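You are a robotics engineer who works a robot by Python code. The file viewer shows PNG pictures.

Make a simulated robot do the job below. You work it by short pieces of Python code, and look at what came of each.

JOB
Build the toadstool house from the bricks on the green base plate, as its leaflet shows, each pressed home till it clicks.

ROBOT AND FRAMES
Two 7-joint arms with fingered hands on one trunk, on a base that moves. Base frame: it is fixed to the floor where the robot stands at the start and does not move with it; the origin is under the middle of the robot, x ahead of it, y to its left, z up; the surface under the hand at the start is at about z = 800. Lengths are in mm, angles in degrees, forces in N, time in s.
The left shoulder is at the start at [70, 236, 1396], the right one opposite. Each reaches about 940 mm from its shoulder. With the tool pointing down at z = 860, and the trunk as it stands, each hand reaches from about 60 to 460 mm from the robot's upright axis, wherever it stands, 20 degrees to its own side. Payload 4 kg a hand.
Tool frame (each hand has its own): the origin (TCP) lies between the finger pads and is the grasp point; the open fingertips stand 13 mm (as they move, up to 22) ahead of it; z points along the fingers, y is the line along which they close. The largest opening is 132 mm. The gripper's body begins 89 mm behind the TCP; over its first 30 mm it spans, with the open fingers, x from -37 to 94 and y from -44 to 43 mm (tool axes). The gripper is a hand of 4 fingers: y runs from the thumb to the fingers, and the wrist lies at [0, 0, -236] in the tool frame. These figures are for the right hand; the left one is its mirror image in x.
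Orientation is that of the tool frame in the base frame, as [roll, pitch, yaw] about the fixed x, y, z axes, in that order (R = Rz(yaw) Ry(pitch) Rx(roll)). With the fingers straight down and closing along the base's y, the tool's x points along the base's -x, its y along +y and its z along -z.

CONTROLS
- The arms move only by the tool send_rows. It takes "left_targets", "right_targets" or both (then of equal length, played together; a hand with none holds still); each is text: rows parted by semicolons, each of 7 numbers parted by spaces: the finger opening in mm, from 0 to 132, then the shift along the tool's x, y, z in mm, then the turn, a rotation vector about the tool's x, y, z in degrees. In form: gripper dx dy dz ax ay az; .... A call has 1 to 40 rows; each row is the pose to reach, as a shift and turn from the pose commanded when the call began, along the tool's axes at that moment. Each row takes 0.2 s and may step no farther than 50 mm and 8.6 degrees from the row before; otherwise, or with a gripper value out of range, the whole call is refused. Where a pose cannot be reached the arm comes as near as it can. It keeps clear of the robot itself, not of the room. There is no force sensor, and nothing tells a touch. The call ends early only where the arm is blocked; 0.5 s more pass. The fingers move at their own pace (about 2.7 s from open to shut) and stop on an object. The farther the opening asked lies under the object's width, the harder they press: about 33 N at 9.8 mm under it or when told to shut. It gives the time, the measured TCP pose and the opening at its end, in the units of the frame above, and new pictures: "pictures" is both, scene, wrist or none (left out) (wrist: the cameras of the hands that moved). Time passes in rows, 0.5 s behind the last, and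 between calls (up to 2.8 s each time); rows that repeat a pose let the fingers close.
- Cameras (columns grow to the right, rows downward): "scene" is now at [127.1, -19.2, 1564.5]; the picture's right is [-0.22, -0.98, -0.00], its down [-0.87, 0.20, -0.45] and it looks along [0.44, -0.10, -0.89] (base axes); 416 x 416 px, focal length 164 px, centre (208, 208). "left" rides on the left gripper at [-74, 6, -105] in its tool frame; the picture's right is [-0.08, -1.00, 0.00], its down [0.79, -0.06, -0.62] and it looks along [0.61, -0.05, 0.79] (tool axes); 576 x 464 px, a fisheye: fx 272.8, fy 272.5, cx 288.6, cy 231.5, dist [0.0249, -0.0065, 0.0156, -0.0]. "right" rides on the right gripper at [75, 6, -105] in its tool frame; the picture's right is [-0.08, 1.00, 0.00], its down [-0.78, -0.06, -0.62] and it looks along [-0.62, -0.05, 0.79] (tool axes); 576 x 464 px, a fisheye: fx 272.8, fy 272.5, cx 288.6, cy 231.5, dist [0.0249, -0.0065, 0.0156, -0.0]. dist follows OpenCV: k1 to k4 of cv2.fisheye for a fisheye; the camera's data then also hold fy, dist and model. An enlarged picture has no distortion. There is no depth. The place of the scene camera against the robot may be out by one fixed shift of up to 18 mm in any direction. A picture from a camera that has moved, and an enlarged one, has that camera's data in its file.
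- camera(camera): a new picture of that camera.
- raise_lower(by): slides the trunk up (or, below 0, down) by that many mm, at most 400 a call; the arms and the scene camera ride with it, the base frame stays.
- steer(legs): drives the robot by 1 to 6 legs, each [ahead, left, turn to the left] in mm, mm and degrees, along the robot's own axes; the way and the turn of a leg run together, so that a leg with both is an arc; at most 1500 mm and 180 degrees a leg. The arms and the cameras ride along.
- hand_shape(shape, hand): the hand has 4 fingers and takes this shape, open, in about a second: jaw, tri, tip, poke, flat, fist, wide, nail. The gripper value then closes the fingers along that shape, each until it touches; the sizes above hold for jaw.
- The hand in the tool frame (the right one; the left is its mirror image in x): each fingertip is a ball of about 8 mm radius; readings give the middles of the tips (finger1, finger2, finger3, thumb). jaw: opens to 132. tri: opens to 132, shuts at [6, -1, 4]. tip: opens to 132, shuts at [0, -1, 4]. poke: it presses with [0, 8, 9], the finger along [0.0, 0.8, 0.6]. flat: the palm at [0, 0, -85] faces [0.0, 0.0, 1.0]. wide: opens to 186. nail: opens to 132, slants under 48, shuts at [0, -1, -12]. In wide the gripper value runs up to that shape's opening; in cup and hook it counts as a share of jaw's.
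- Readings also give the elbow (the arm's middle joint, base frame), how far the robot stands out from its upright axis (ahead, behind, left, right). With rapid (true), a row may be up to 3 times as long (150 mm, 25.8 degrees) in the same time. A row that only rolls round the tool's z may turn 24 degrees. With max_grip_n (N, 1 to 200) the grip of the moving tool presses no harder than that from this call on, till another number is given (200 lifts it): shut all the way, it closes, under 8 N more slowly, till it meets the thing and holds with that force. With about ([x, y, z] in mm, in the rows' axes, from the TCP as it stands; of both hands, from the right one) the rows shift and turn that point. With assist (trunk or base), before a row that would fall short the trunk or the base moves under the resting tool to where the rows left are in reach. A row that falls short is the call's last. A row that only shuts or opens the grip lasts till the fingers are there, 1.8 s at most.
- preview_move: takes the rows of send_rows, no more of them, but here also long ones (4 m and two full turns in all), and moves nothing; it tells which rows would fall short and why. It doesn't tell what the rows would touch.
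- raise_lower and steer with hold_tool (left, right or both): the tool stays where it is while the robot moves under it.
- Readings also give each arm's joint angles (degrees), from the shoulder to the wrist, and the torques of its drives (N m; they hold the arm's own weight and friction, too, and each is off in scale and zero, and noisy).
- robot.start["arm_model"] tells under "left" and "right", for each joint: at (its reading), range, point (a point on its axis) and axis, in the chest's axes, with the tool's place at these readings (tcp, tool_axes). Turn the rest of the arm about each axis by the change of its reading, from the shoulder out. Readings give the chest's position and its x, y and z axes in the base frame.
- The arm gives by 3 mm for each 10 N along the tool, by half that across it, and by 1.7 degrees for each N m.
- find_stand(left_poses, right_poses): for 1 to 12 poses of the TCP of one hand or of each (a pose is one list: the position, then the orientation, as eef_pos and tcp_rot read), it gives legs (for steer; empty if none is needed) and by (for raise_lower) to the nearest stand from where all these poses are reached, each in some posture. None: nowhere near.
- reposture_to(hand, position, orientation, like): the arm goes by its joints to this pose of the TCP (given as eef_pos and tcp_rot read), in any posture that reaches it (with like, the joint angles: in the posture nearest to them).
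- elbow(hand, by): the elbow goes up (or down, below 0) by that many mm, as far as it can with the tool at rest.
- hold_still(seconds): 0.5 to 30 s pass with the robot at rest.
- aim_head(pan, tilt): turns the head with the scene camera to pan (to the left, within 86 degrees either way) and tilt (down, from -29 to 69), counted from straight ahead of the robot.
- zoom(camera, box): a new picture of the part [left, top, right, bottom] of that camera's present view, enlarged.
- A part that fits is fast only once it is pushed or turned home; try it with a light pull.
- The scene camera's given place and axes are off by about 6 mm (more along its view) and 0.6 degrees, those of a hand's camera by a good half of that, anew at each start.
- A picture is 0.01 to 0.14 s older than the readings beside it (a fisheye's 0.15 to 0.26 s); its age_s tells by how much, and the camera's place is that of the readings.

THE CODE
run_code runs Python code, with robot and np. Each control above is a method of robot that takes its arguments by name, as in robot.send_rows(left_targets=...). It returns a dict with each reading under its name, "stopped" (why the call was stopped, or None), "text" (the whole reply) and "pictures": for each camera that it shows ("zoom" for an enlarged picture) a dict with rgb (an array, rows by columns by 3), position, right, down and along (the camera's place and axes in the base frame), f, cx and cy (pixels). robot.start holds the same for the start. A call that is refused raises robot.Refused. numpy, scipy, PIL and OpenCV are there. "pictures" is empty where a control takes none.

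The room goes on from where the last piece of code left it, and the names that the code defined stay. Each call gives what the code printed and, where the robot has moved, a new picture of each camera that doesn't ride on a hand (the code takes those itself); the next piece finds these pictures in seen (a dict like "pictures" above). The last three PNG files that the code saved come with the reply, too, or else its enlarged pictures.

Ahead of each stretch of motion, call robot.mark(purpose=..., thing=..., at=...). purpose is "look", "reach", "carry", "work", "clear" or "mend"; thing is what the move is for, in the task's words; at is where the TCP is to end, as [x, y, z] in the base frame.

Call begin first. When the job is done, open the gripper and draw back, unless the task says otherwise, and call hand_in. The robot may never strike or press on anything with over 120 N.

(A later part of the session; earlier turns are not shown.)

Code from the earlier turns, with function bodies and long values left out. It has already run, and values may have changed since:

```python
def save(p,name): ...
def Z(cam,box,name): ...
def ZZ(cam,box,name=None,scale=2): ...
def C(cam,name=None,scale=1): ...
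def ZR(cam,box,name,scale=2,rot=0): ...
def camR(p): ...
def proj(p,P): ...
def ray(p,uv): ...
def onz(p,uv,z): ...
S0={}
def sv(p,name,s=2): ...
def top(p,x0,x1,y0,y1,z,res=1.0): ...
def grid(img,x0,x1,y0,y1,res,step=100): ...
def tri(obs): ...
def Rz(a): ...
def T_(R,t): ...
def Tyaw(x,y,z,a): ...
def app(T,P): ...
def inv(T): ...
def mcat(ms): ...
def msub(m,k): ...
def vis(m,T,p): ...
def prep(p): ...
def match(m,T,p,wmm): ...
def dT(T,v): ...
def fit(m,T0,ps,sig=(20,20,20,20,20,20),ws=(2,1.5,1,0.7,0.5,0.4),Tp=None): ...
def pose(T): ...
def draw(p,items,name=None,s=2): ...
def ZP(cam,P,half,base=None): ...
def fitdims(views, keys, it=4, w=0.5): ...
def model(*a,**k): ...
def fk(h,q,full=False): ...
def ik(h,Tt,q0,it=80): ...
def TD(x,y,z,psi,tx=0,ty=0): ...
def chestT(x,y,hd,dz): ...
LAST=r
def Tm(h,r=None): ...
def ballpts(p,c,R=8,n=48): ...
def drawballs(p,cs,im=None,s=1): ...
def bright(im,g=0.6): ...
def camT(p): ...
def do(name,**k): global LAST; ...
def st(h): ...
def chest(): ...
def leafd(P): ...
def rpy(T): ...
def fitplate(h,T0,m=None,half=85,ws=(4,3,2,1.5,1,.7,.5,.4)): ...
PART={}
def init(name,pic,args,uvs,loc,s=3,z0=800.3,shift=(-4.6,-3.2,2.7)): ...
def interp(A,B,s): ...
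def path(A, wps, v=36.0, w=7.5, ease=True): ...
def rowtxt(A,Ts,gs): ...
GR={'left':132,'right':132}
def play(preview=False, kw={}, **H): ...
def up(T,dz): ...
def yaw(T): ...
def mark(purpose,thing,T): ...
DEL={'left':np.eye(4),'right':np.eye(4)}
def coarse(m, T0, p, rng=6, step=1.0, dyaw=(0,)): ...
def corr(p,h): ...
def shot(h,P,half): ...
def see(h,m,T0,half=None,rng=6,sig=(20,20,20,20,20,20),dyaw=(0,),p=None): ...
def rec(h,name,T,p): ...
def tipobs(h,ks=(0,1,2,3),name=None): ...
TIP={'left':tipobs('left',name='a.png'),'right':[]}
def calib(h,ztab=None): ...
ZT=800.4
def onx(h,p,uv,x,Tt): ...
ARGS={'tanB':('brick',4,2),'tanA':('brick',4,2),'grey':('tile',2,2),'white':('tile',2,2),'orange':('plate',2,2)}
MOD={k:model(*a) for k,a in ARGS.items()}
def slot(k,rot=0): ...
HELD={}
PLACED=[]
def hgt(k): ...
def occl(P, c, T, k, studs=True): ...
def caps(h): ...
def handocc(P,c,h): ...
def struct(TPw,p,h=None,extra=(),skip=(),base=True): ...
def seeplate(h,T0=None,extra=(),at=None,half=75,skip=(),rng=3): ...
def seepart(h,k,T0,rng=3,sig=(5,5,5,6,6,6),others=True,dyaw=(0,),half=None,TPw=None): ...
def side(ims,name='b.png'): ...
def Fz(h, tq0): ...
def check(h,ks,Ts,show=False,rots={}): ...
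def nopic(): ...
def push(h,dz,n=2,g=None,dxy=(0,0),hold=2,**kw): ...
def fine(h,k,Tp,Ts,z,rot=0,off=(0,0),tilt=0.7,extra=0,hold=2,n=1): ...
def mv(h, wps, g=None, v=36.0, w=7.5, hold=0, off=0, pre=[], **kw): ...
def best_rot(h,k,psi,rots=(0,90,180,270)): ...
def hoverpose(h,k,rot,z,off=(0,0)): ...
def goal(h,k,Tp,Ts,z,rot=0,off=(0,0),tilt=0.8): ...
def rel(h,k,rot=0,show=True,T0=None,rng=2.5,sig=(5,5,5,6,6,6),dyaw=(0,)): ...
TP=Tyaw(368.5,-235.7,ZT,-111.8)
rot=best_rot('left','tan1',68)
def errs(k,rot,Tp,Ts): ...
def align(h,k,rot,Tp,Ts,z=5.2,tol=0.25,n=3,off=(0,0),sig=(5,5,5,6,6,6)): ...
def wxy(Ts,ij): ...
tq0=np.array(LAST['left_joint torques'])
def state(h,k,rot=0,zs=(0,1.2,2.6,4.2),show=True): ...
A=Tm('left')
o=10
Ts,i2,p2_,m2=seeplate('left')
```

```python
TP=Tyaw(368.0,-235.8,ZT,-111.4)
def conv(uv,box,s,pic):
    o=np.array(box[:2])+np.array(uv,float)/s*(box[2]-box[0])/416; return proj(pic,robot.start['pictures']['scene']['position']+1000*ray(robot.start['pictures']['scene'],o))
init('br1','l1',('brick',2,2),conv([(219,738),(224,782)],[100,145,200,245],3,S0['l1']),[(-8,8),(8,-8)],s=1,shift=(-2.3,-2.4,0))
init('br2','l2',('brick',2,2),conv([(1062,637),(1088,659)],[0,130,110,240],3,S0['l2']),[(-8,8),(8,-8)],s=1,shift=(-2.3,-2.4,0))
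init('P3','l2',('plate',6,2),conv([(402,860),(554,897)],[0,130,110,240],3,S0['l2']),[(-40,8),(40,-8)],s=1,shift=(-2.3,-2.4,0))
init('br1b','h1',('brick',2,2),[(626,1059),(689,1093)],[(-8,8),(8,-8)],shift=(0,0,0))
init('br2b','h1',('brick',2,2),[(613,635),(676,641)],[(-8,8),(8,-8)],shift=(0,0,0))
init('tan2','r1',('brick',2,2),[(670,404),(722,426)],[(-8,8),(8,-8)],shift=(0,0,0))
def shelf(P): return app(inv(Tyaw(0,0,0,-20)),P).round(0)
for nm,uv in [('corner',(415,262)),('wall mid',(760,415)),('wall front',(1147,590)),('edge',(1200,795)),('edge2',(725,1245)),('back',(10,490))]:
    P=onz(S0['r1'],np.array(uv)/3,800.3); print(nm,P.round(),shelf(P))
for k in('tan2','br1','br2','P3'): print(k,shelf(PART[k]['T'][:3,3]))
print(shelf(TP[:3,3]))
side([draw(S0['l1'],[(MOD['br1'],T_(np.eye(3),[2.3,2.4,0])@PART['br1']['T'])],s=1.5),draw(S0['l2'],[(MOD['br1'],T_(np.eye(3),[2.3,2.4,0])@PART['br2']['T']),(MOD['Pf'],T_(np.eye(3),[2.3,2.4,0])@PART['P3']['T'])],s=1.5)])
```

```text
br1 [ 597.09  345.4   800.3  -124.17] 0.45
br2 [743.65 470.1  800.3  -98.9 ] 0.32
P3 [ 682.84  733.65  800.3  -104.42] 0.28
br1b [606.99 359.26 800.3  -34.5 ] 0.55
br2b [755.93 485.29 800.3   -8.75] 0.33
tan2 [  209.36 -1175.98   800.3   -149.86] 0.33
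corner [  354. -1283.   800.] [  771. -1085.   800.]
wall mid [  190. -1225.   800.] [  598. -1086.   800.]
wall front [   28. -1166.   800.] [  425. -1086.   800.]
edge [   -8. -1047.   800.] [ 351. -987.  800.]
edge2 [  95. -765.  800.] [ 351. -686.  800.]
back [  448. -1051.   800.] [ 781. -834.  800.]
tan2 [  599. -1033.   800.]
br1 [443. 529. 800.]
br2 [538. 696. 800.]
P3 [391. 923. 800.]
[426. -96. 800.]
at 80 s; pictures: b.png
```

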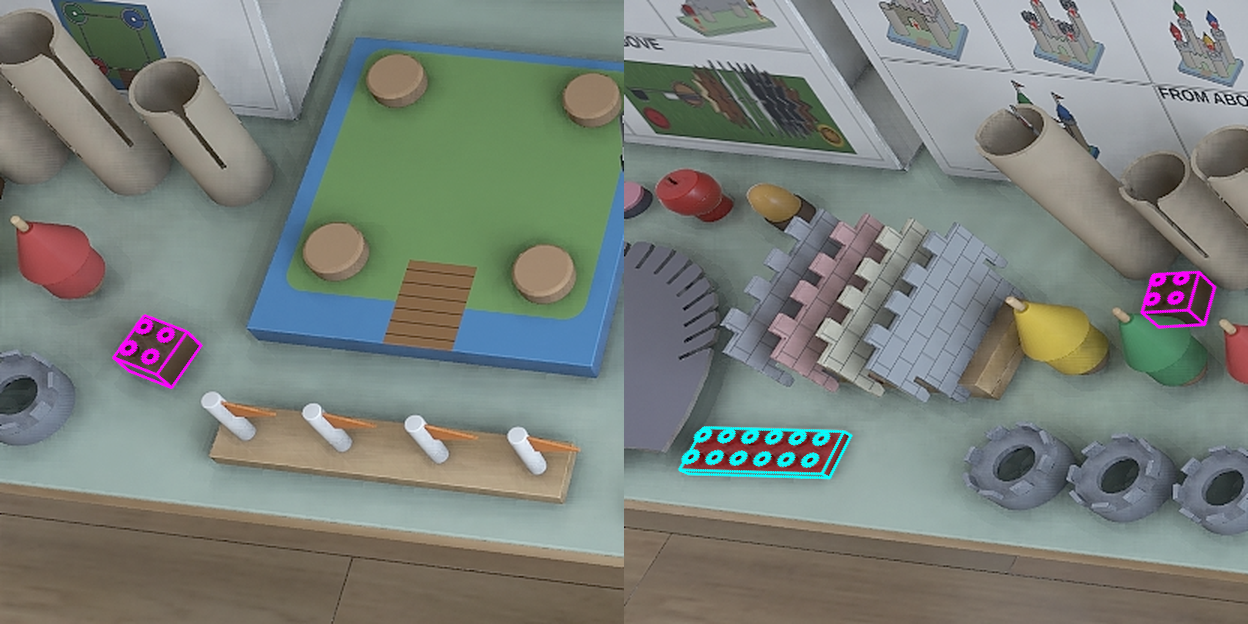

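```python
def pickhover(h,nm,psi,z,g,via=None,off=0,v=36.):
    T=PART[nm]['T']; Th=TD(T[0,3],T[1,3],z,psi); A=Tm(h)
    wps=via if via is not None else []
    mv(h,wps+[up(Th,14),Th],g=g,hold=2,off=off,v=v); return Th
B=PART['br1']['T']; psi=yaw(B)+180
mark('reach','brown 2x2 brick',TD(B[0,3],B[1,3],832,psi))
pickhover('left','br1',psi,862,26,via=[TD(380,-170,895,66),TD(575,290,900,57)])
T1,i1,p1_,m1=seepart('left','br1',B,rng=8,sig=(10,10,2,1,1,6),others=False); print(pose(T1),i1['inl'],i1['sd']); side([draw(p1_,[(m1,T1)],s=1)])
pl=C('left','a.png',2)
```

```text
left [596.3 344.6 858.1] [ 179.8   -0.2 -124. ] w 25.4 q [ 106.   79. -125.   95.  -70.    2.  -88.] t 85.3
[ 599.98  344.88  799.2     0.15    0.06 -123.97] 0.96 [0.21 0.16 0.33 0.42 0.31 0.24]
at 85 s; pictures: scene, b.png, a.png
```

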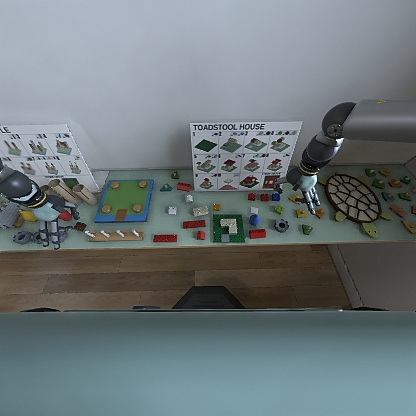

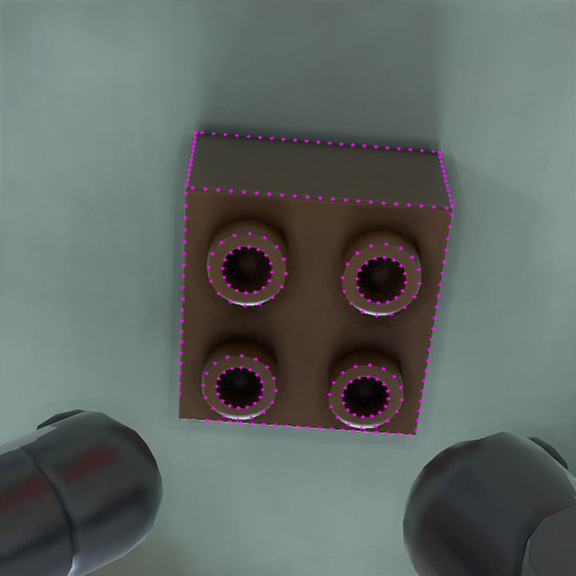

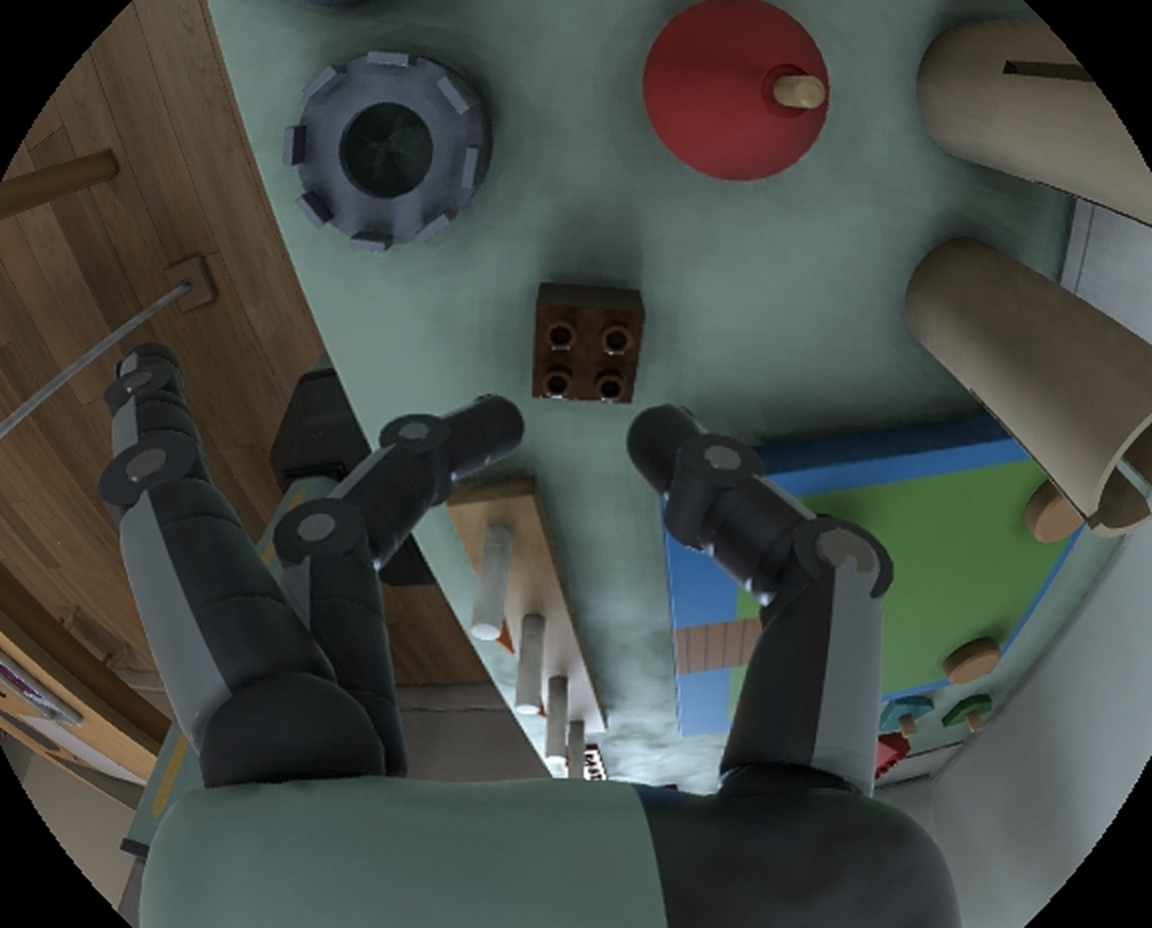

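```python
def mkmount(pos,right,down,along):
    U,_,V=np.linalg.svd(np.array([right,down,along],float).T); return T_(U@V,pos)
MN={'left':mkmount([-74,6,-105],[-0.0784,-0.9969,0],[0.785,-0.0616,-0.6166],[0.6147,-0.0485,0.7873]),'right':mkmount([75,6,-105],[-0.0784,0.9969,0],[-0.785,-0.0616,-0.6166],[-0.6147,-0.0485,0.7873])}
MS={'left':[],'right':[]}
def corr(p,h):
    raw=camT(p); d=pose(inv(MN[h])@inv(Tm(h))@raw)
    if not MS[h] or np.abs(MS[h][-1]-d).max()>0.3: MS[h].append(d)
    T=Tm(h)@MN[h]@DEL[h]; q=dict(p); q['raw']=Tm(h)@MN[h]; q.update(position=T[:3,3],right=T[:3,0],down=T[:3,1],along=T[:3,2]); return q
def studgrip(h,k,T1,psi,hz=None,force=12,g0=25,gc=6,dx=0):
    Tg=TD(T1[0,3],T1[1,3],T1[2,3]+hgt(k)+12.6,psi)@T_(np.eye(3),[dx,0,0])
    Ps=path(Tm(h),[up(Tg,10),Tg],v=12)
    play(kw=dict(max_grip_n=force),**{h:(Ps+[Tg,Tg,Tg],[g0]*(len(Ps)+1)+[gc,gc])})
    Tp,i1,p1_,m1=seepart(h,k,T1,others=False); HELD[h]=inv(Tm(h))@Tp; print('held',pose(HELD[h]),i1['inl']); return i1['inl']
def carry(h,k,rot,thing,z=10,off=(0,0),zup=None,via=None,v=32.):
    Th=hoverpose(h,k,rot,z,off); A=Tm(h); mark('carry',thing,Th)
    zup=zup or max(A[2,3]+30,Th[2,3]+28)
    def at(s,z): T=interp(A,Th,s); T[2,3]=z; return T
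    mid=via if via is not None else [at(.12,zup),at(.9,zup)]
    mv(h,[up(A,zup-A[2,3]-10)]+mid+[up(Th,min(16,zup-Th[2,3])),Th],pre=[up(A,3),up(A,10)],hold=2,v=v)
T1,i1,p1_,m1=seepart('left','br1',T1,rng=4,sig=(10,10,3,1,1,6),others=False); print(pose(T1),i1['inl'],MS)
if studgrip('left','br1',T1,yaw(T1)+180)>0.6:
    rot=best_rot('left','br1',68)
    carry('left','br1',rot,'brown 2x2 brick',z=11,off=(-3,-3),zup=900)
    Tp,Ts,p=rel('left','br1',rot)
```

```text
[ 599.71  345.36  799.19    0.13    0.07 -123.85] 0.95 {'left': [array([ 0.5 ,  0.2 ,  0.23,  0.  , -0.04,  0.11])], 'right': []}
left [599.6 344.3 833.6] [ 179.9   -0.2 -124. ] w 11.7 q [ 103.   77. -126.   93.  -66.    2.  -88.] t 87.9
held [  1.47  -1.93  33.7  179.84  -0.05  -0.2 ] 0.77
left [ 356.5 -206.4  848.6] [-179.5    0.2 -111.7] w 11.4 q [  94.   -2. -113.  100.  -67.   -0.   10.] t 94.2
br1 err(i,j,z,tilt,yaw) [-6.14 -4.13  9.38 -1.86 -0.13 -0.45] inl 0.88 0.83 sd [0.27 0.24 0.47] | plate [ 369.02 -236.31  799.23 -110.94] | cam [  1.9  -25.06 158.84]
at 94 s; pictures: scene, b.png
```

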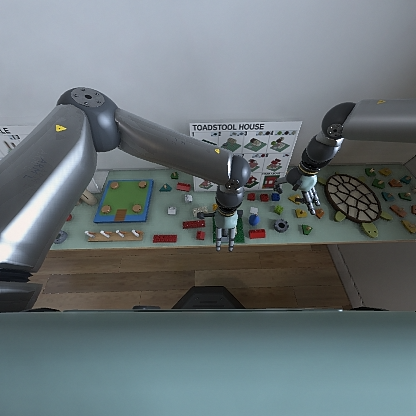

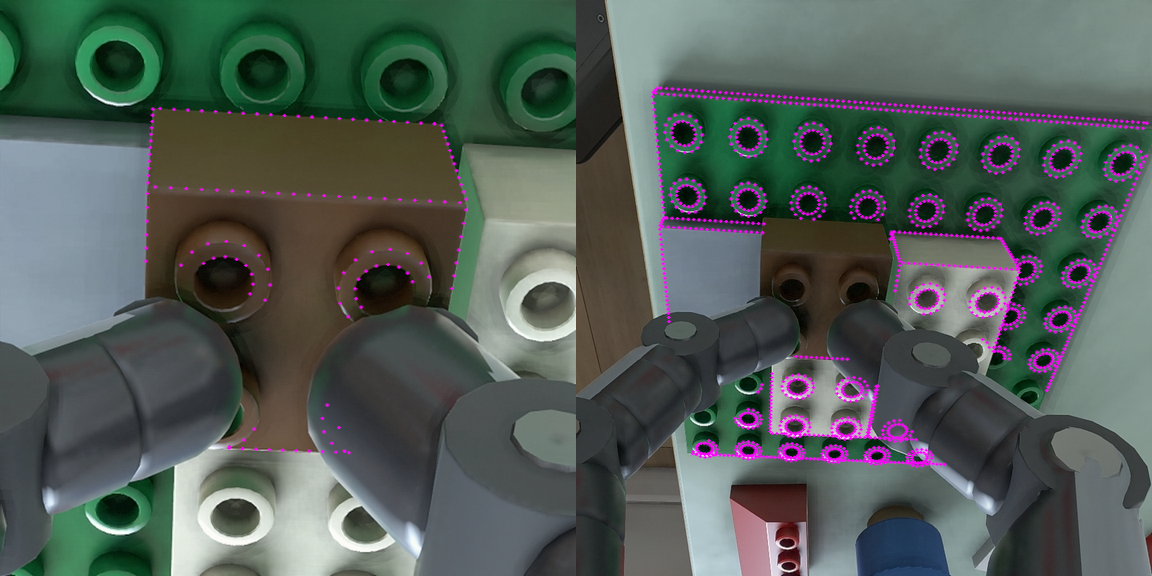

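```python
TP=Tyaw(368.4,-236.0,ZT,-111.1)
Tp,Ts=align('left','br1',rot,Tp,Ts,z=7.8,tol=0.3,off=(-0.1,0),n=2)
```

```text
left [ 356.7 -214.   847.7] [-178.3    0.4 -110.9] w 11.4 q [  94.   -3. -113.   99.  -67.   -1.   11.] t 95.1
br1 err(i,j,z,tilt,yaw) [-1.36 -0.34  8.72 -1.14 -0.21  0.27] inl 0.83 0.82 sd [0.3  0.31 0.56] | plate [ 367.93 -237.55  800.26 -110.97] | cam [  1.59 -24.76 157.51]
left [ 356.4 -213.6  847.1] [-177.4    0.3 -111.4] w 11.4 q [  94.   -3. -113.   99.  -67.   -2.   12.] t 95.8
br1 err(i,j,z,tilt,yaw) [ 0.24 -0.62  7.27 -0.5   0.01 -0.37] inl 0.86 0.83 sd [0.29 0.28 0.51] | plate [ 368.84 -236.28  800.59 -110.98] | cam [  1.6  -24.93 158.12]
at 96 s; pictures: scene, z.png
```

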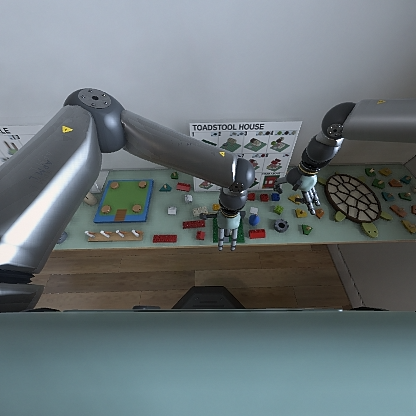

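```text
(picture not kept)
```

```python
def enter(h,k,rot,Tp,Ts,zto=1.5,off=(0,0),show=False,sig=(5,5,5,6,6,6)):
    e=errs(k,rot,Tp,Ts); G=goal(h,k,Tp,Ts,e[2],rot,off,tilt=0.5); d=e[2]-zto; n=max(2,int(np.ceil(d/2)))
    Ps=[G]+[up(G,-d*(i+1)/n) for i in range(n)]
    play(**{h:(Ps+[Ps[-1]]*2,GR[h])})
    Tp,Ts,p=rel(h,k,rot,show=show,sig=sig); return Tp,Ts
tq0=np.array(LAST['left_joint torques'])
mark('work','brown 2x2 brick',up(Tm('left'),-7))
Tp,Ts=enter('left','br1',rot,Tp,Ts,zto=2.0,off=(0,0.15)); print(Fz('left',tq0))
```

```text
left [ 355.  -216.1  843.1] [-176.8    0.4 -111. ] w 11.7 q [  94.   -4. -113.   99.  -67.   -3.   12.] t 97.5
br1 err(i,j,z,tilt,yaw) [-0.22 -0.29  3.75 -1.33  1.    0.13] inl 0.84 0.83 sd [0.3  0.3  0.52] | plate [ 367.35 -238.64  800.7  -110.9 ] | cam [  1.47 -24.95 157.41]
[-0.  -1.2 -5.8]
at 97 s; pictures: scene, z.png
```

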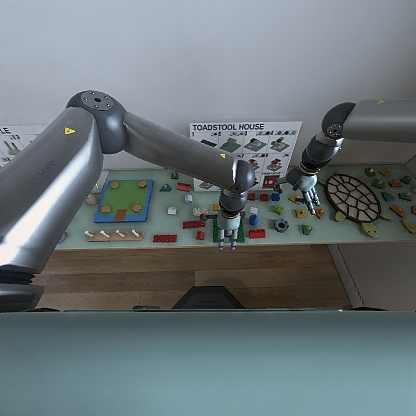

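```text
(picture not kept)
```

```python
push('left',12,n=3); print(Fz('left',tq0),LAST['left_fingertips'])
Tp,Ts=state('left','br1',rot)
```

```text
left [ 357.1 -214.5  837.5] [-176.6    0.4 -111. ] w 13.8 q [  93.   -4. -114.   98.  -67.   -4.   12.] t 98.6
[  4.3  -8.1 -25.9] [[-22.7, 77.7, 2.3], [0.2, 11.3, 2.8], [22.6, 78.4, 3.6], [0.6, -13.5, 1.5]]
br1 state(i,j,z,tilt,yaw) [-0.   -0.05  0.21  0.04 -0.44  0.1 ] inl 0.93 0.84 sd [0.31 0.37 0.36]
at 99 s; pictures: scene, b.png
```

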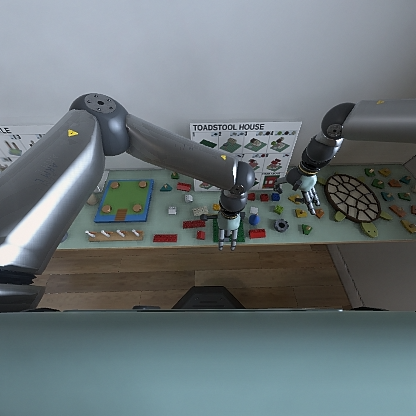

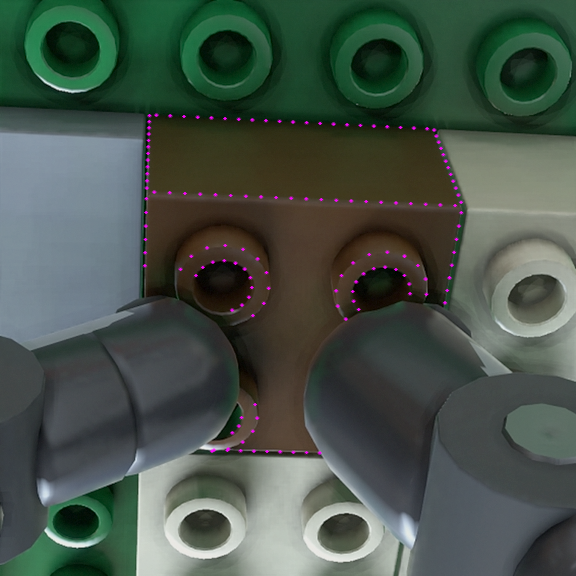

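```python
def release(h,thing,o,gs,dz=26):
    A=Tm(h); mark('clear',thing,up(A,dz))
    Ps=[up(A,o-2),up(A,o+1),up(A,o+8),up(A,o+dz-6),up(A,o+dz),up(A,o+dz),up(A,o+dz)]
    play(**{h:(Ps,(list(gs)+[gs[-1]]*7)[:7])})
release('left','brown 2x2 brick',10,[18,19,22,34,40]); PLACED.append('br1')
Ts,i2,p2_,m2=seeplate('left'); print(pose(Ts)); check('left',['br1','tan1','tanB'],Ts)
mv('left',[TD(400,-130,915,62),TD(470,70,930,45)],g=26)
L=PART['lime']['T']; mark('reach','lime 2x2 brick',TD(L[0,3],L[1,3],832,0))
do('hand_shape',shape='tip',hand='right')
psi=yaw(L)+270; Th=TD(L[0,3],L[1,3],866,psi)
A=Tm('right'); mv('right',[Th],g=26,hold=2,v=6)
print(LAST['right_fingertips'])
T1,i1,p1_,m1=seepart('right','lime',L,rng=5,sig=(10,10,3,1,1,6),others=False); print(pose(T1),i1['inl'],i1['sd'])
rec('right','lime',T1,p1_)
TIP['right']+=tipobs('right',ks=(1,3),name='b.png')
pr=C('right','a.png',2)
```

```text
left [ 356.6 -215.   866.1] [-176.9    0.3 -111. ] w 38.9 q [  96.   -3. -111.  101.  -69.   -2.   13.] t 100.3
[ 368.21 -238.26  800.92    0.09   -0.11 -110.93]
  check br1 dz 0.08 tilt 0.1 -0.3 inl 0.88 n 257 sd 0.2
  check tan1 dz 0.04 tilt 0.5 -0.2 inl 0.91 n 225 sd 0.15
  check tanB dz 0.04 tilt 0.0 -0.1 inl 0.87 n 332 sd 0.13
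left [467.5  71.4 929.5] [ 179.9    0.1 -135. ] w 25.8 q [ 112.   50. -121.  129.  -71.    3.  -38.] t 103.2
right [ 366.1 -481.3  865.6] [-180.    -0.1  -57.2] w 26.5 q [ 105.   49. -127.  101.  -63.    4.  -93.] t 107.6
[[23.0, 100.8, -10.4], [-0.2, 20.7, 4.8], [-22.8, 102.5, -12.7], [-0.4, -22.5, 3.7]]
[ 363.04 -481.73  799.94    0.02    0.08 -147.19] 0.93 [0.16 0.24 0.35 0.34 0.43 0.25]
at 108 s; pictures: scene, b.png, a.png
```

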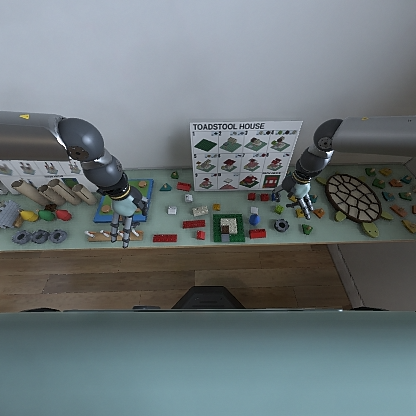

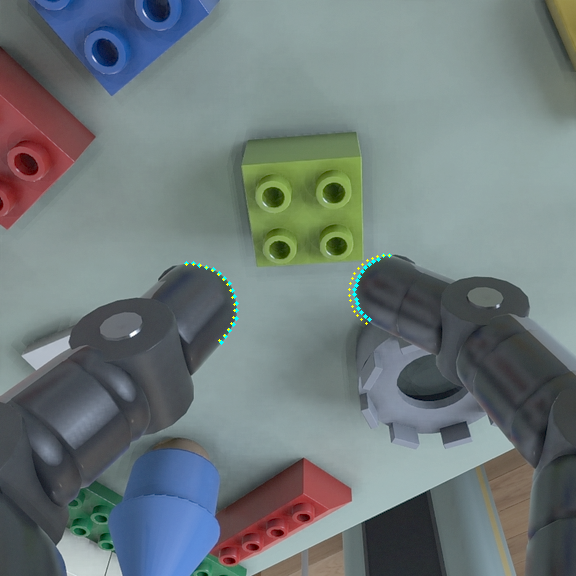

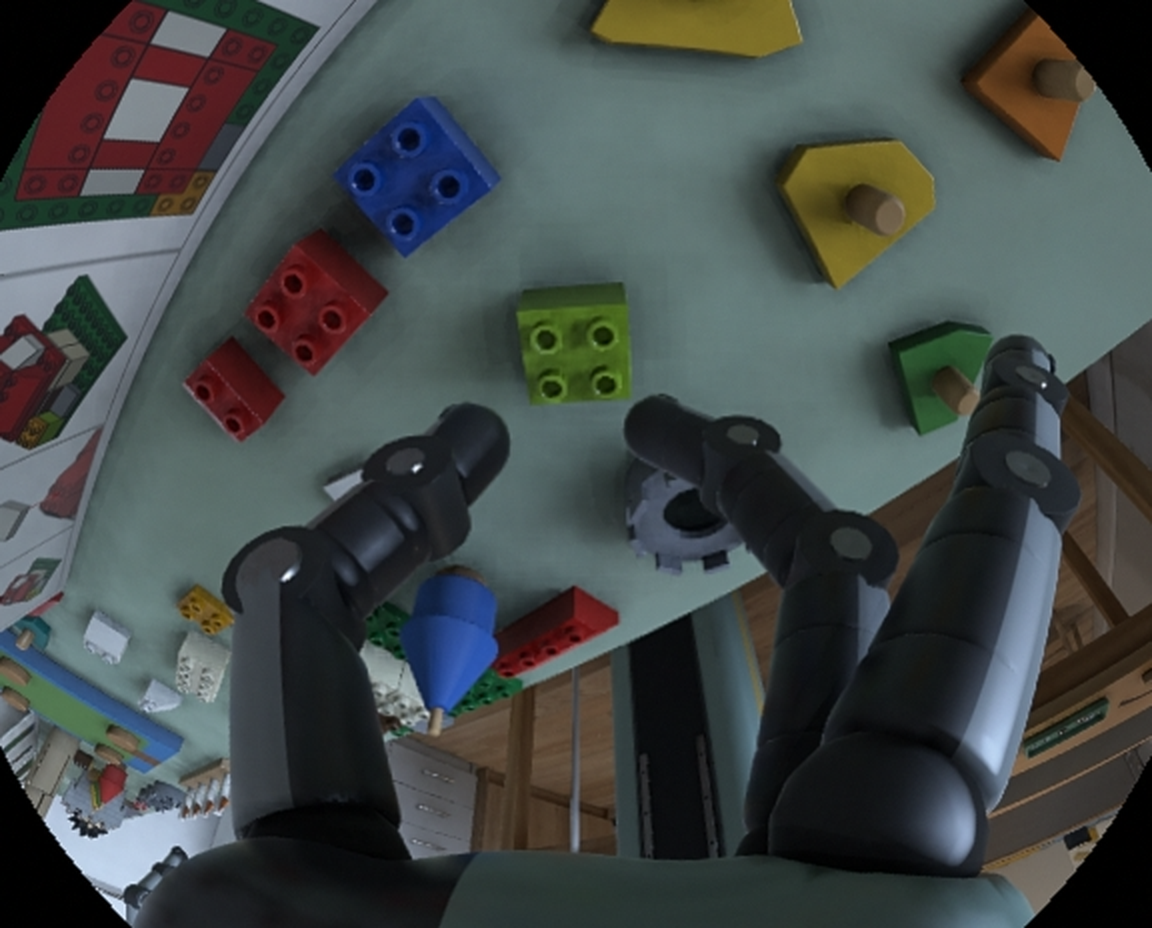

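```python
TP=Tyaw(368.2,-237.5,ZT,-111.1)
print(pose(calib('right',ztab=800.4)['lime']))
T1,i1,p1_,m1=seepart('right','lime',T1,rng=3,sig=(10,10,3,1,1,6),others=False); print(pose(T1))
if studgrip('right','lime',T1,yaw(T1)+270)>0.6:
    rot=best_rot('right','lime',68)
    carry('right','lime',rot,'lime 2x2 brick',z=11,off=(-1.5,-1.5),zup=925)
    Tp,Ts,p=rel('right','lime',rot)
```

```text
right delta [ 2.7  -1.43  7.15  0.11 -0.05 -0.13] ztab 800.41 dr [-0.48 -0.2 ] sd [0.37 0.25 0.47 0.07 0.12 0.13 0.2 ]
[ 363.67 -481.34  800.41    0.      0.   -147.23]
[ 363.44 -481.58  800.31    0.08   -0.03 -147.15]
right [ 363.1 -484.8  832.9] [-180.    -0.2  -57.2] w 14.1 q [ 101.   48. -127.   99.  -60.    2.  -95.] t 110.4
held [ -1.68  -1.35  32.94 179.51   0.53  90.78] 0.87
right [ 336.8 -172.3  851.4] [-179.7   -0.3 -109.9] w 14.0 q [  96.   14. -116.  118.  -66.   -6.   11.] t 115.0
lime err(i,j,z,tilt,yaw) [-2.93 -3.02 11.94 -1.    0.69  0.97] inl 0.86 0.88 sd [0.21 0.24 0.34] | plate [ 367.65 -237.48  800.4  -111.29] | cam [ -3.75 -22.66 148.7 ]
at 115 s; pictures: scene, b.png
```

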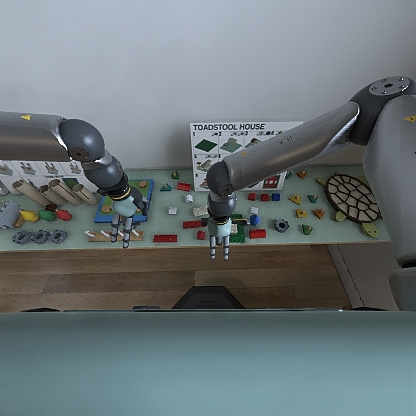

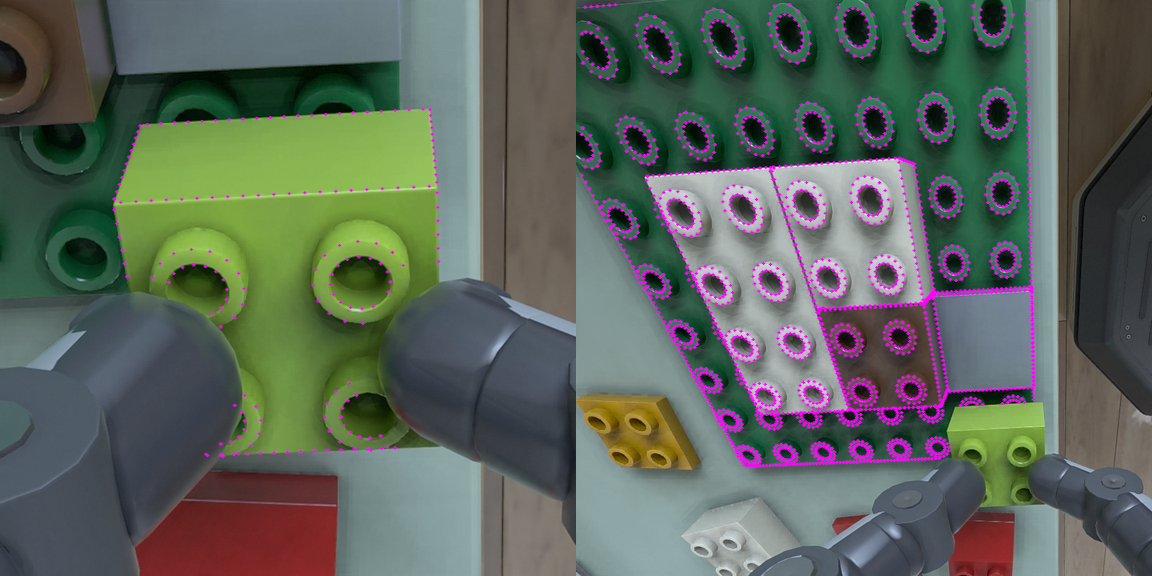

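```python
def seat(h,k,rot,Tp,Ts,thing,pre=(0,0),zpre=5.5,sig=(5,5,5,6,6,6)):
    global TQ
    L=8*max(ARGS[k][1:])
    G=goal(h,k,Tp,Ts,zpre,rot,pre); d=np.linalg.norm(G[:3,3]-Tm(h)[:3,3]); m=int(np.ceil(d/4))
    play(**{h:([interp(Tm(h),G,(i+1)/m) for i in range(m)]+[G]*2,GR[h])})
    Tp,Ts,p=rel(h,k,rot,show=False,sig=sig); e=errs(k,rot,Tp,Ts)
    if max(abs(e[0]),abs(e[1]))>1.5 or abs(np.radians(e[5]))*L>0.6:
        Tp,Ts=align(h,k,rot,Tp,Ts,z=zpre,n=1,sig=sig)
    TQ=np.array(LAST[h+'_joint torques']); mark('work',thing,up(Tm(h),-5))
    Tp,Ts=enter(h,k,rot,Tp,Ts,zto=2.0,sig=sig); print(Fz(h,TQ))
    e=errs(k,rot,Tp,Ts); return Tp,Ts,(e[2]<3.9 and max(abs(e[0]),abs(e[1]))<0.4 and abs(np.radians(e[5]))*L<0.4)
Tp,Ts,ok=seat('right','lime',rot,Tp,Ts,'lime 2x2 brick',pre=(-0.7,-0.2))
if ok:
    push('right',12,n=3); print(Fz('right',TQ)); Tp,Ts=state('right','lime',rot)
```

```text
right [ 340.  -175.1  845.4] [-178.7   -0.8 -111.1] w 5.2 q [  96.   13. -117.  118.  -66.   -8.   12.] t 116.3
lime err(i,j,z,tilt,yaw) [-1.81  1.67  6.29 -0.22 -1.09  3.74] inl 0.66 0.87 sd [0.41 0.34 0.7 ] | plate [ 369.45 -236.8   798.95 -111.5 ] | cam [ -5.27 -21.55 150.84]
right [ 337.1 -176.3  847.5] [-178.3    0.2 -114.8] w 4.8 q [  96.   14. -116.  119.  -66.   -9.   16.] t 117.4
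lime err(i,j,z,tilt,yaw) [-2.79  2.13  4.06 -0.34 -0.93  3.72] inl 0.83 0.88 sd [0.19 0.26 0.39] | plate [ 367.82 -237.77  800.06 -111.36] | cam [ -5.94 -22.59 154.34]
right [ 335.5 -176.6  849. ] [-178.1    1.1 -118.7] w 5.7 q [  95.   15. -116.  120.  -66.  -10.   20.] t 118.8
lime err(i,j,z,tilt,yaw) [-3.17  2.83  4.02 -0.22 -0.59  1.04] inl 0.81 0.83 sd [0.2  0.27 0.39] | plate [ 368.73 -237.21  800.78 -111.41] | cam [ -7.77 -21.27 156.43]
[-1.4  1.3 -9. ]
at 119 s; pictures: scene, z.png
```

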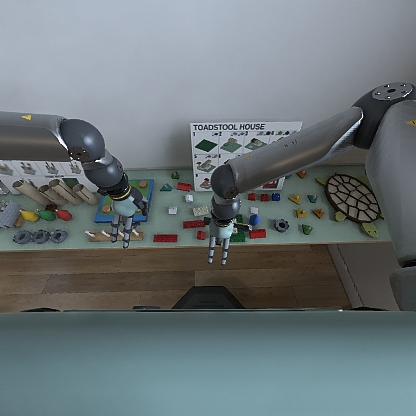

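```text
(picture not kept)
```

```python
print(LAST['right_fingertips'])
Tp,Ts,p=rel('right','lime',rot,show=True)
pz=shot('left',Tp[:3,3]+[0,0,15],60); sv(pz,'a.png',1)
pz=ZP('scene',Tp[:3,3],90); sv(pz,'c.png',2)
```

```text
[[22.9, 102.0, -11.2], [0.2, 11.6, 6.5], [-22.8, 102.2, -12.3], [-0.4, -14.2, 4.0]]
lime err(i,j,z,tilt,yaw) [-3.2   2.82  4.03 -0.23 -0.45  0.98] inl 0.85 0.83 sd [0.2  0.26 0.36] | plate [ 368.73 -237.21  800.78 -111.41] | cam [ -7.75 -21.24 156.44]
at 119 s; pictures: b.png, a.png, c.png
```

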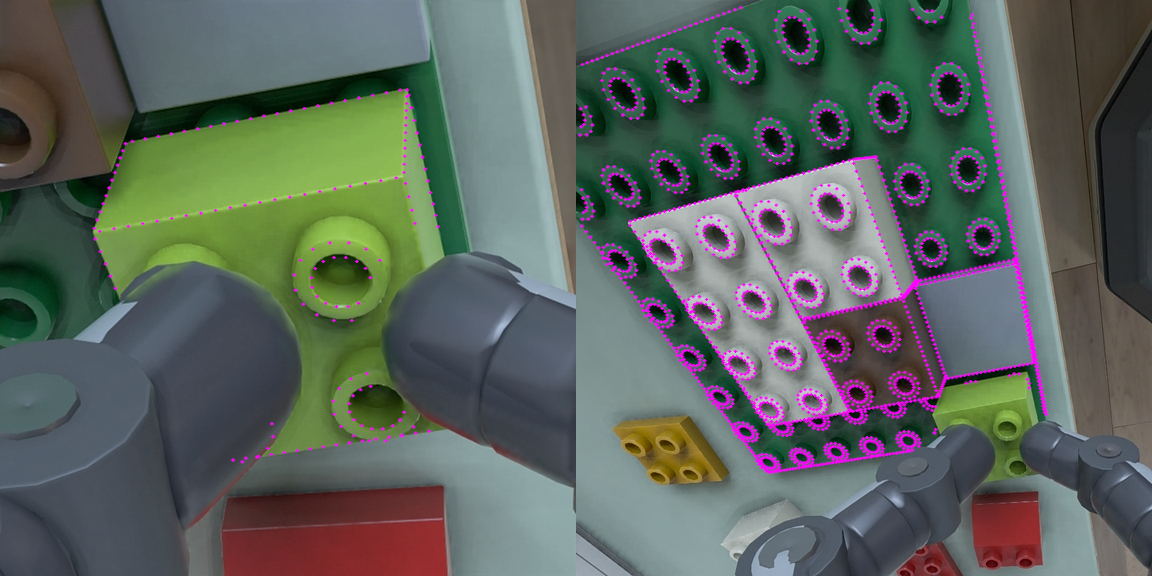

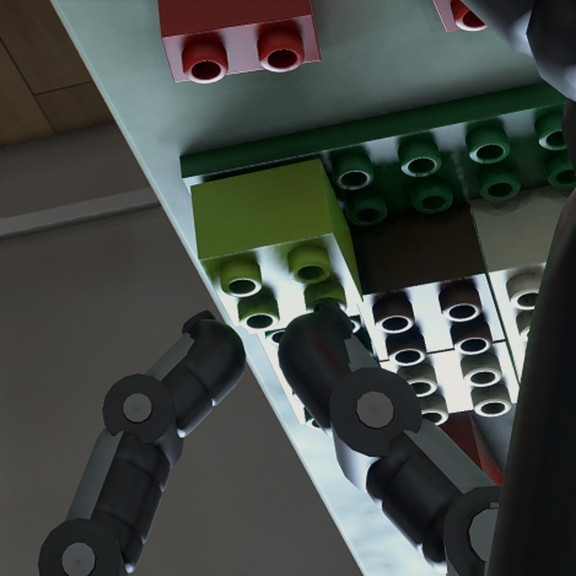

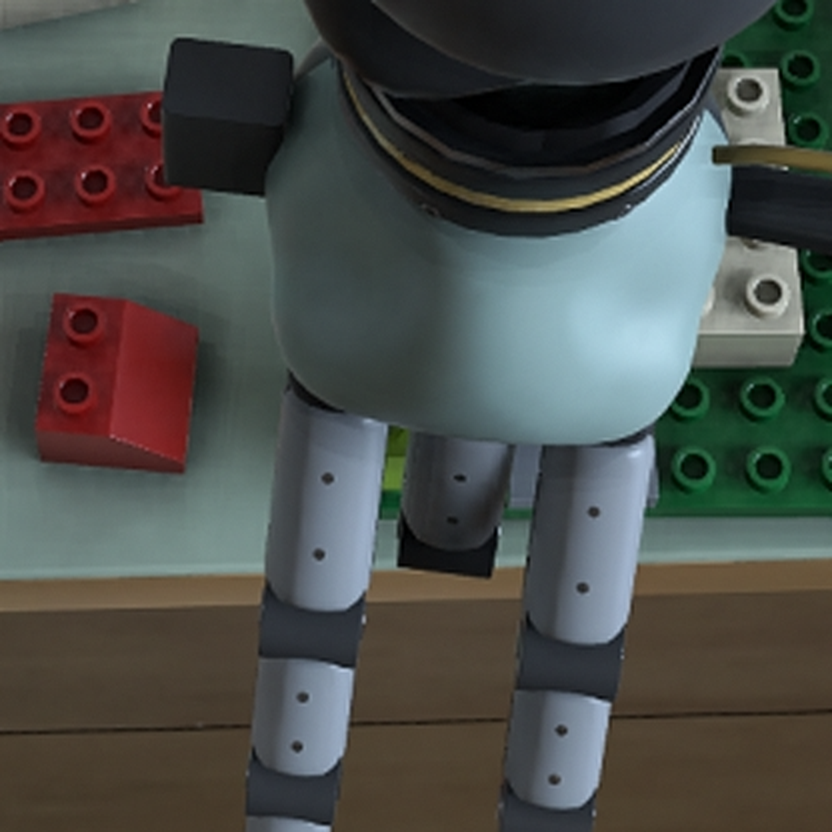

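```python
def sidepose(k,T1,psi,c=3.3,dxy=(0,0)):
    P=app(T1,[dxy[0],dxy[1],0]); return TD(P[0],P[1],P[2]+hgt(k)-c+4.4,psi)
def nearpsi(T1,psi,step=90): return yaw(T1)+step*np.round((psi-yaw(T1))/step)
Tg=sidepose('lime',Tp,nearpsi(Tp,68)); mark('mend','lime 2x2 brick',Tg)
A=Tm('right'); U=Tg.copy(); U[2,3]=A[2,3]+5
Ps=[up(A,5),interp(up(A,5),U,.5),U,U,up(Tg,8),up(Tg,3),Tg,Tg,Tg,Tg,up(Tg,2.5),up(Tg,2.5),up(Tg,2.5)]
play(right=(Ps,[20,44,44,44,44,44,44,44,18,18,18,18,18]),kw=dict(max_grip_n=200))
print(LAST['right_fingertips'])
HELD['right']=inv(Tm('right'))@up(Tp,2.5)
Tp,Ts,p=rel('right','lime',rot,show=True,rng=4)
```

```text
right [ 341.8 -174.9  827.3] [ 179.4   -0.4 -110.3] w 29.0 q [  93.   13. -117.  114.  -65.   -7.    8.] t 122.6
[[22.7, 86.0, 0.6], [0.0, 19.8, 3.1], [-22.8, 78.8, 3.5], [0.1, -22.6, 2.6]]
lime err(i,j,z,tilt,yaw) [-2.6   1.33  7.74  0.04 -0.3   0.35] inl 0.93 0.87 sd [0.14 0.22 0.22] | plate [ 367.85 -236.12  800.17 -111.12] | cam [ -2.27  -9.47 133.89]
at 123 s; pictures: scene, b.png
```

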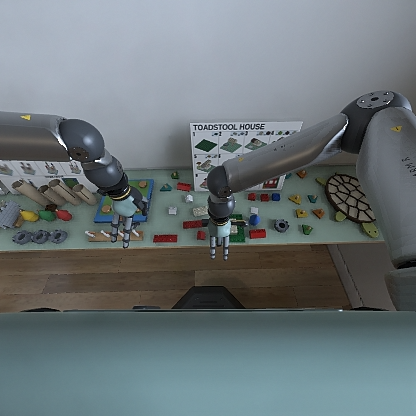

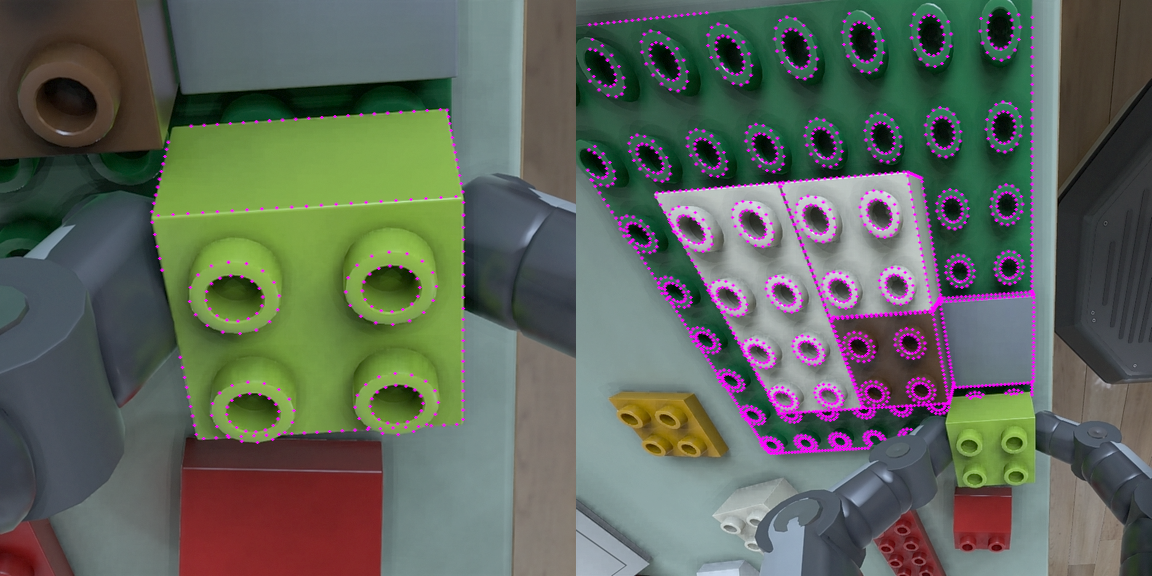

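```python
def seat(h,k,rot,Tp,Ts,thing,pre=(0,0),zpre=5.5,sig=(5,5,5,6,6,6),zto=2.0):
    global TQ
    L=8*max(ARGS[k][1:]); w0=LAST[h+'_grip_width']
    G=goal(h,k,Tp,Ts,zpre,rot,pre); d=np.linalg.norm(G[:3,3]-Tm(h)[:3,3]); m=int(np.ceil(d/4))
    play(**{h:([interp(Tm(h),G,(i+1)/m) for i in range(m)]+[G]*2,GR[h])})
    Tp,Ts,p=rel(h,k,rot,show=False,sig=sig); e=errs(k,rot,Tp,Ts)
    if abs(LAST[h+'_grip_width']-w0)>2.5: print('GRIP CHANGED'); return Tp,Ts,False
    if max(abs(e[0]),abs(e[1]))>1.5 or abs(np.radians(e[5]))*L>0.6:
        Tp,Ts=align(h,k,rot,Tp,Ts,z=zpre,n=1,sig=sig)
    TQ=np.array(LAST[h+'_joint torques']); mark('work',thing,up(Tm(h),-5))
    Tp,Ts=enter(h,k,rot,Tp,Ts,zto=zto,sig=sig); print(Fz(h,TQ))
    e=errs(k,rot,Tp,Ts); return Tp,Ts,(e[2]<3.9 and max(abs(e[0]),abs(e[1]))<0.4 and abs(np.radians(e[5]))*L<0.4)
print(pose(HELD['right']))
Tp,Ts,ok=seat('right','lime',rot,Tp,Ts,'lime 2x2 brick',pre=(-0.7,-0.2)); print(ok)
```

```text
[ -2.95   0.15  12.9  179.79  -0.66  90.47]
right [ 340.5 -175.9  825.3] [ 179.4   -0.4 -110.3] w 29.0 q [  93.   14. -118.  115.  -64.   -8.    8.] t 123.3
lime err(i,j,z,tilt,yaw) [-1.34 -0.    5.79 -0.01 -0.32  0.36] inl 0.95 0.86 sd [0.13 0.21 0.21] | plate [ 368.25 -236.39  800.08 -111.11] | cam [ -2.26  -9.48 133.95]
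right [ 340.4 -177.8  823.4] [ 179.6   -0.1 -111.1] w 29.0 q [  93.   14. -118.  115.  -64.   -8.    8.] t 124.4
lime err(i,j,z,tilt,yaw) [-0.35 -0.02  4.41  0.56  0.4  -0.24] inl 0.94 0.86 sd [0.14 0.22 0.22] | plate [ 368.37 -237.23  799.74 -111.3 ] | cam [ -2.13  -9.33 134.07]
[-0.9  1.5 -6.1]
False
at 124 s; pictures: scene, z.png
```

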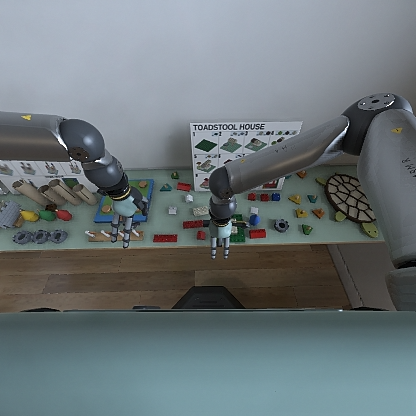

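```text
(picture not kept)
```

```python
push('right',1.5,n=2,dxy=wxy(Ts,(0.9,0))); print(Fz('right',TQ))
Tp,Ts,p=rel('right','lime',rot,show=False)
```

```text
right [ 340.6 -178.   823.2] [ 179.7    0.1 -110.9] w 29.2 q [  93.   14. -118.  115.  -64.   -9.    8.] t 125.3
[-1.7  0.1 -8.9]
lime err(i,j,z,tilt,yaw) [-0.32  0.19  4.17  1.27  0.4  -0.22] inl 0.88 0.86 sd [0.14 0.25 0.23] | plate [ 368.42 -237.09  799.56 -111.13] | cam [ -1.96  -9.27 133.98]
at 125 s; pictures: scene, z.png
```

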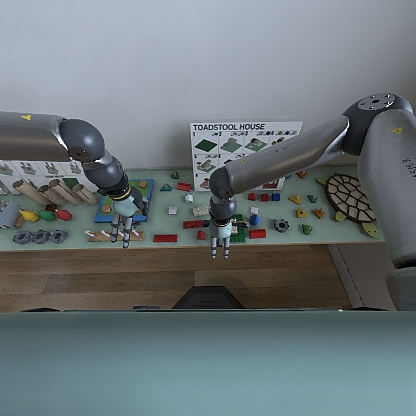

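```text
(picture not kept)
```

```python
A=Tm('right'); Tc=Ts@slot('lime',rot)
def presspose(k,Ts,psi,z=0,dxy=(0,0)):
    P=app(Ts@slot(k),[dxy[0],dxy[1],0]); return TD(P[0],P[1],P[2]+hgt(k)+z+13,psi)
Tpz=presspose('lime',Ts,68.8,z=4.2+4.4+3)
o=3
Ps=[up(A,2.5),up(A,2.5),up(A,10),up(A,24),up(Tpz,o+2),up(Tpz,o),up(Tpz,o),up(Tpz,o)]
play(right=(Ps,[18,40,40,40,36,2,2,2]))
print(LAST['right_fingertips'])
Tp,Ts,p=rel('right','lime',rot,show=True,T0=up(Ts@slot('lime',rot),4),sig=(3,3,1,3,3,3))
```

```text
right [ 340.7 -175.7  850.5] [ 179.8   -0.1 -111.5] w 16.9 q [  95.   15. -115.  118.  -66.   -6.   11.] t 128.2
[[23.0, 102.9, -13.1], [0.2, 13.7, 4.2], [-22.4, 103.1, -13.2], [-0.7, -18.9, 3.8]]
lime err(i,j,z,tilt,yaw) [-0.5   0.17  3.51  0.91  1.07 -0.13] inl 0.82 0.88 sd [0.22 0.25 0.36] | plate [ 368.24 -237.15  800.18 -111.23] | cam [ -2.73 -27.65 154.51]
at 129 s; pictures: scene, b.png
```

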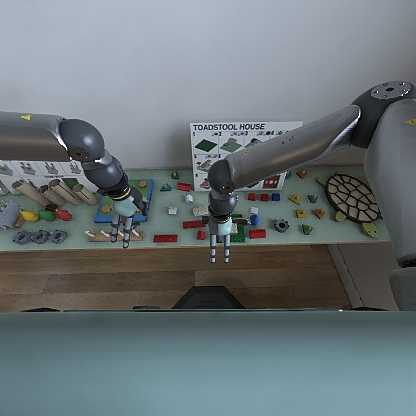

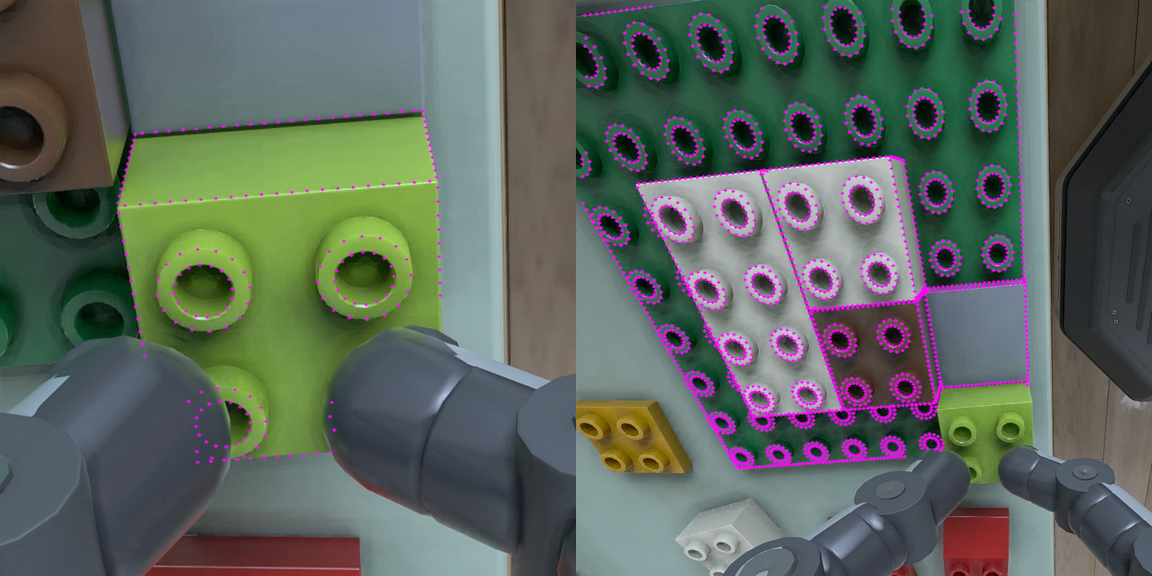

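```python
def toppress(h,k,Ts,depth=12,g=2,psi=None,dxy=(0,0),studs=True):
    global TQ
    A=Tm(h); psi=yaw(A)-180 if psi is None else psi
    G=presspose(k,Ts,psi,z=(3.6 if studs else 0),dxy=dxy); TQ=np.array(LAST[h+'_joint torques'])
    n=int(np.ceil((depth+3)/4)); U=up(G,max(6,A[2,3]-G[2,3]-2))
    Ps=[U,up(G,4)]+[up(G,4-(depth+4)*(i+1)/n) for i in range(n)]
    play(**{h:(Ps+[Ps[-1]]*2,g)}); o=Tm(h)[2,3]-Ps[-1][2,3]; print('F',Fz(h,TQ),'offset',round(o,1),LAST[h+'_fingertips']); return o
mark('work','lime 2x2 brick',presspose('lime',Ts,68,3.6))
o=toppress('right','lime',Ts)
Tp,Ts=state('right','lime',rot)
```

```text
right [ 342.3 -173.8  840.7] [-179.6    0.2 -111.4] w 0.1 q [  94.   14. -116.  116.  -66.   -8.   10.] t 130.8
F [ -3.6   7.3 -36.4] offset 10.3 [[22.9, 79.7, 3.5], [-0.2, 4.3, 4.0], [-23.4, 82.0, 2.0], [0.5, -4.8, 0.6]]
lime state(i,j,z,tilt,yaw) [-0.02  0.02 -0.06 -0.18 -0.18  0.02] inl 0.9 0.86 sd [0.55 0.72 0.38]
at 131 s; pictures: scene, b.png
```

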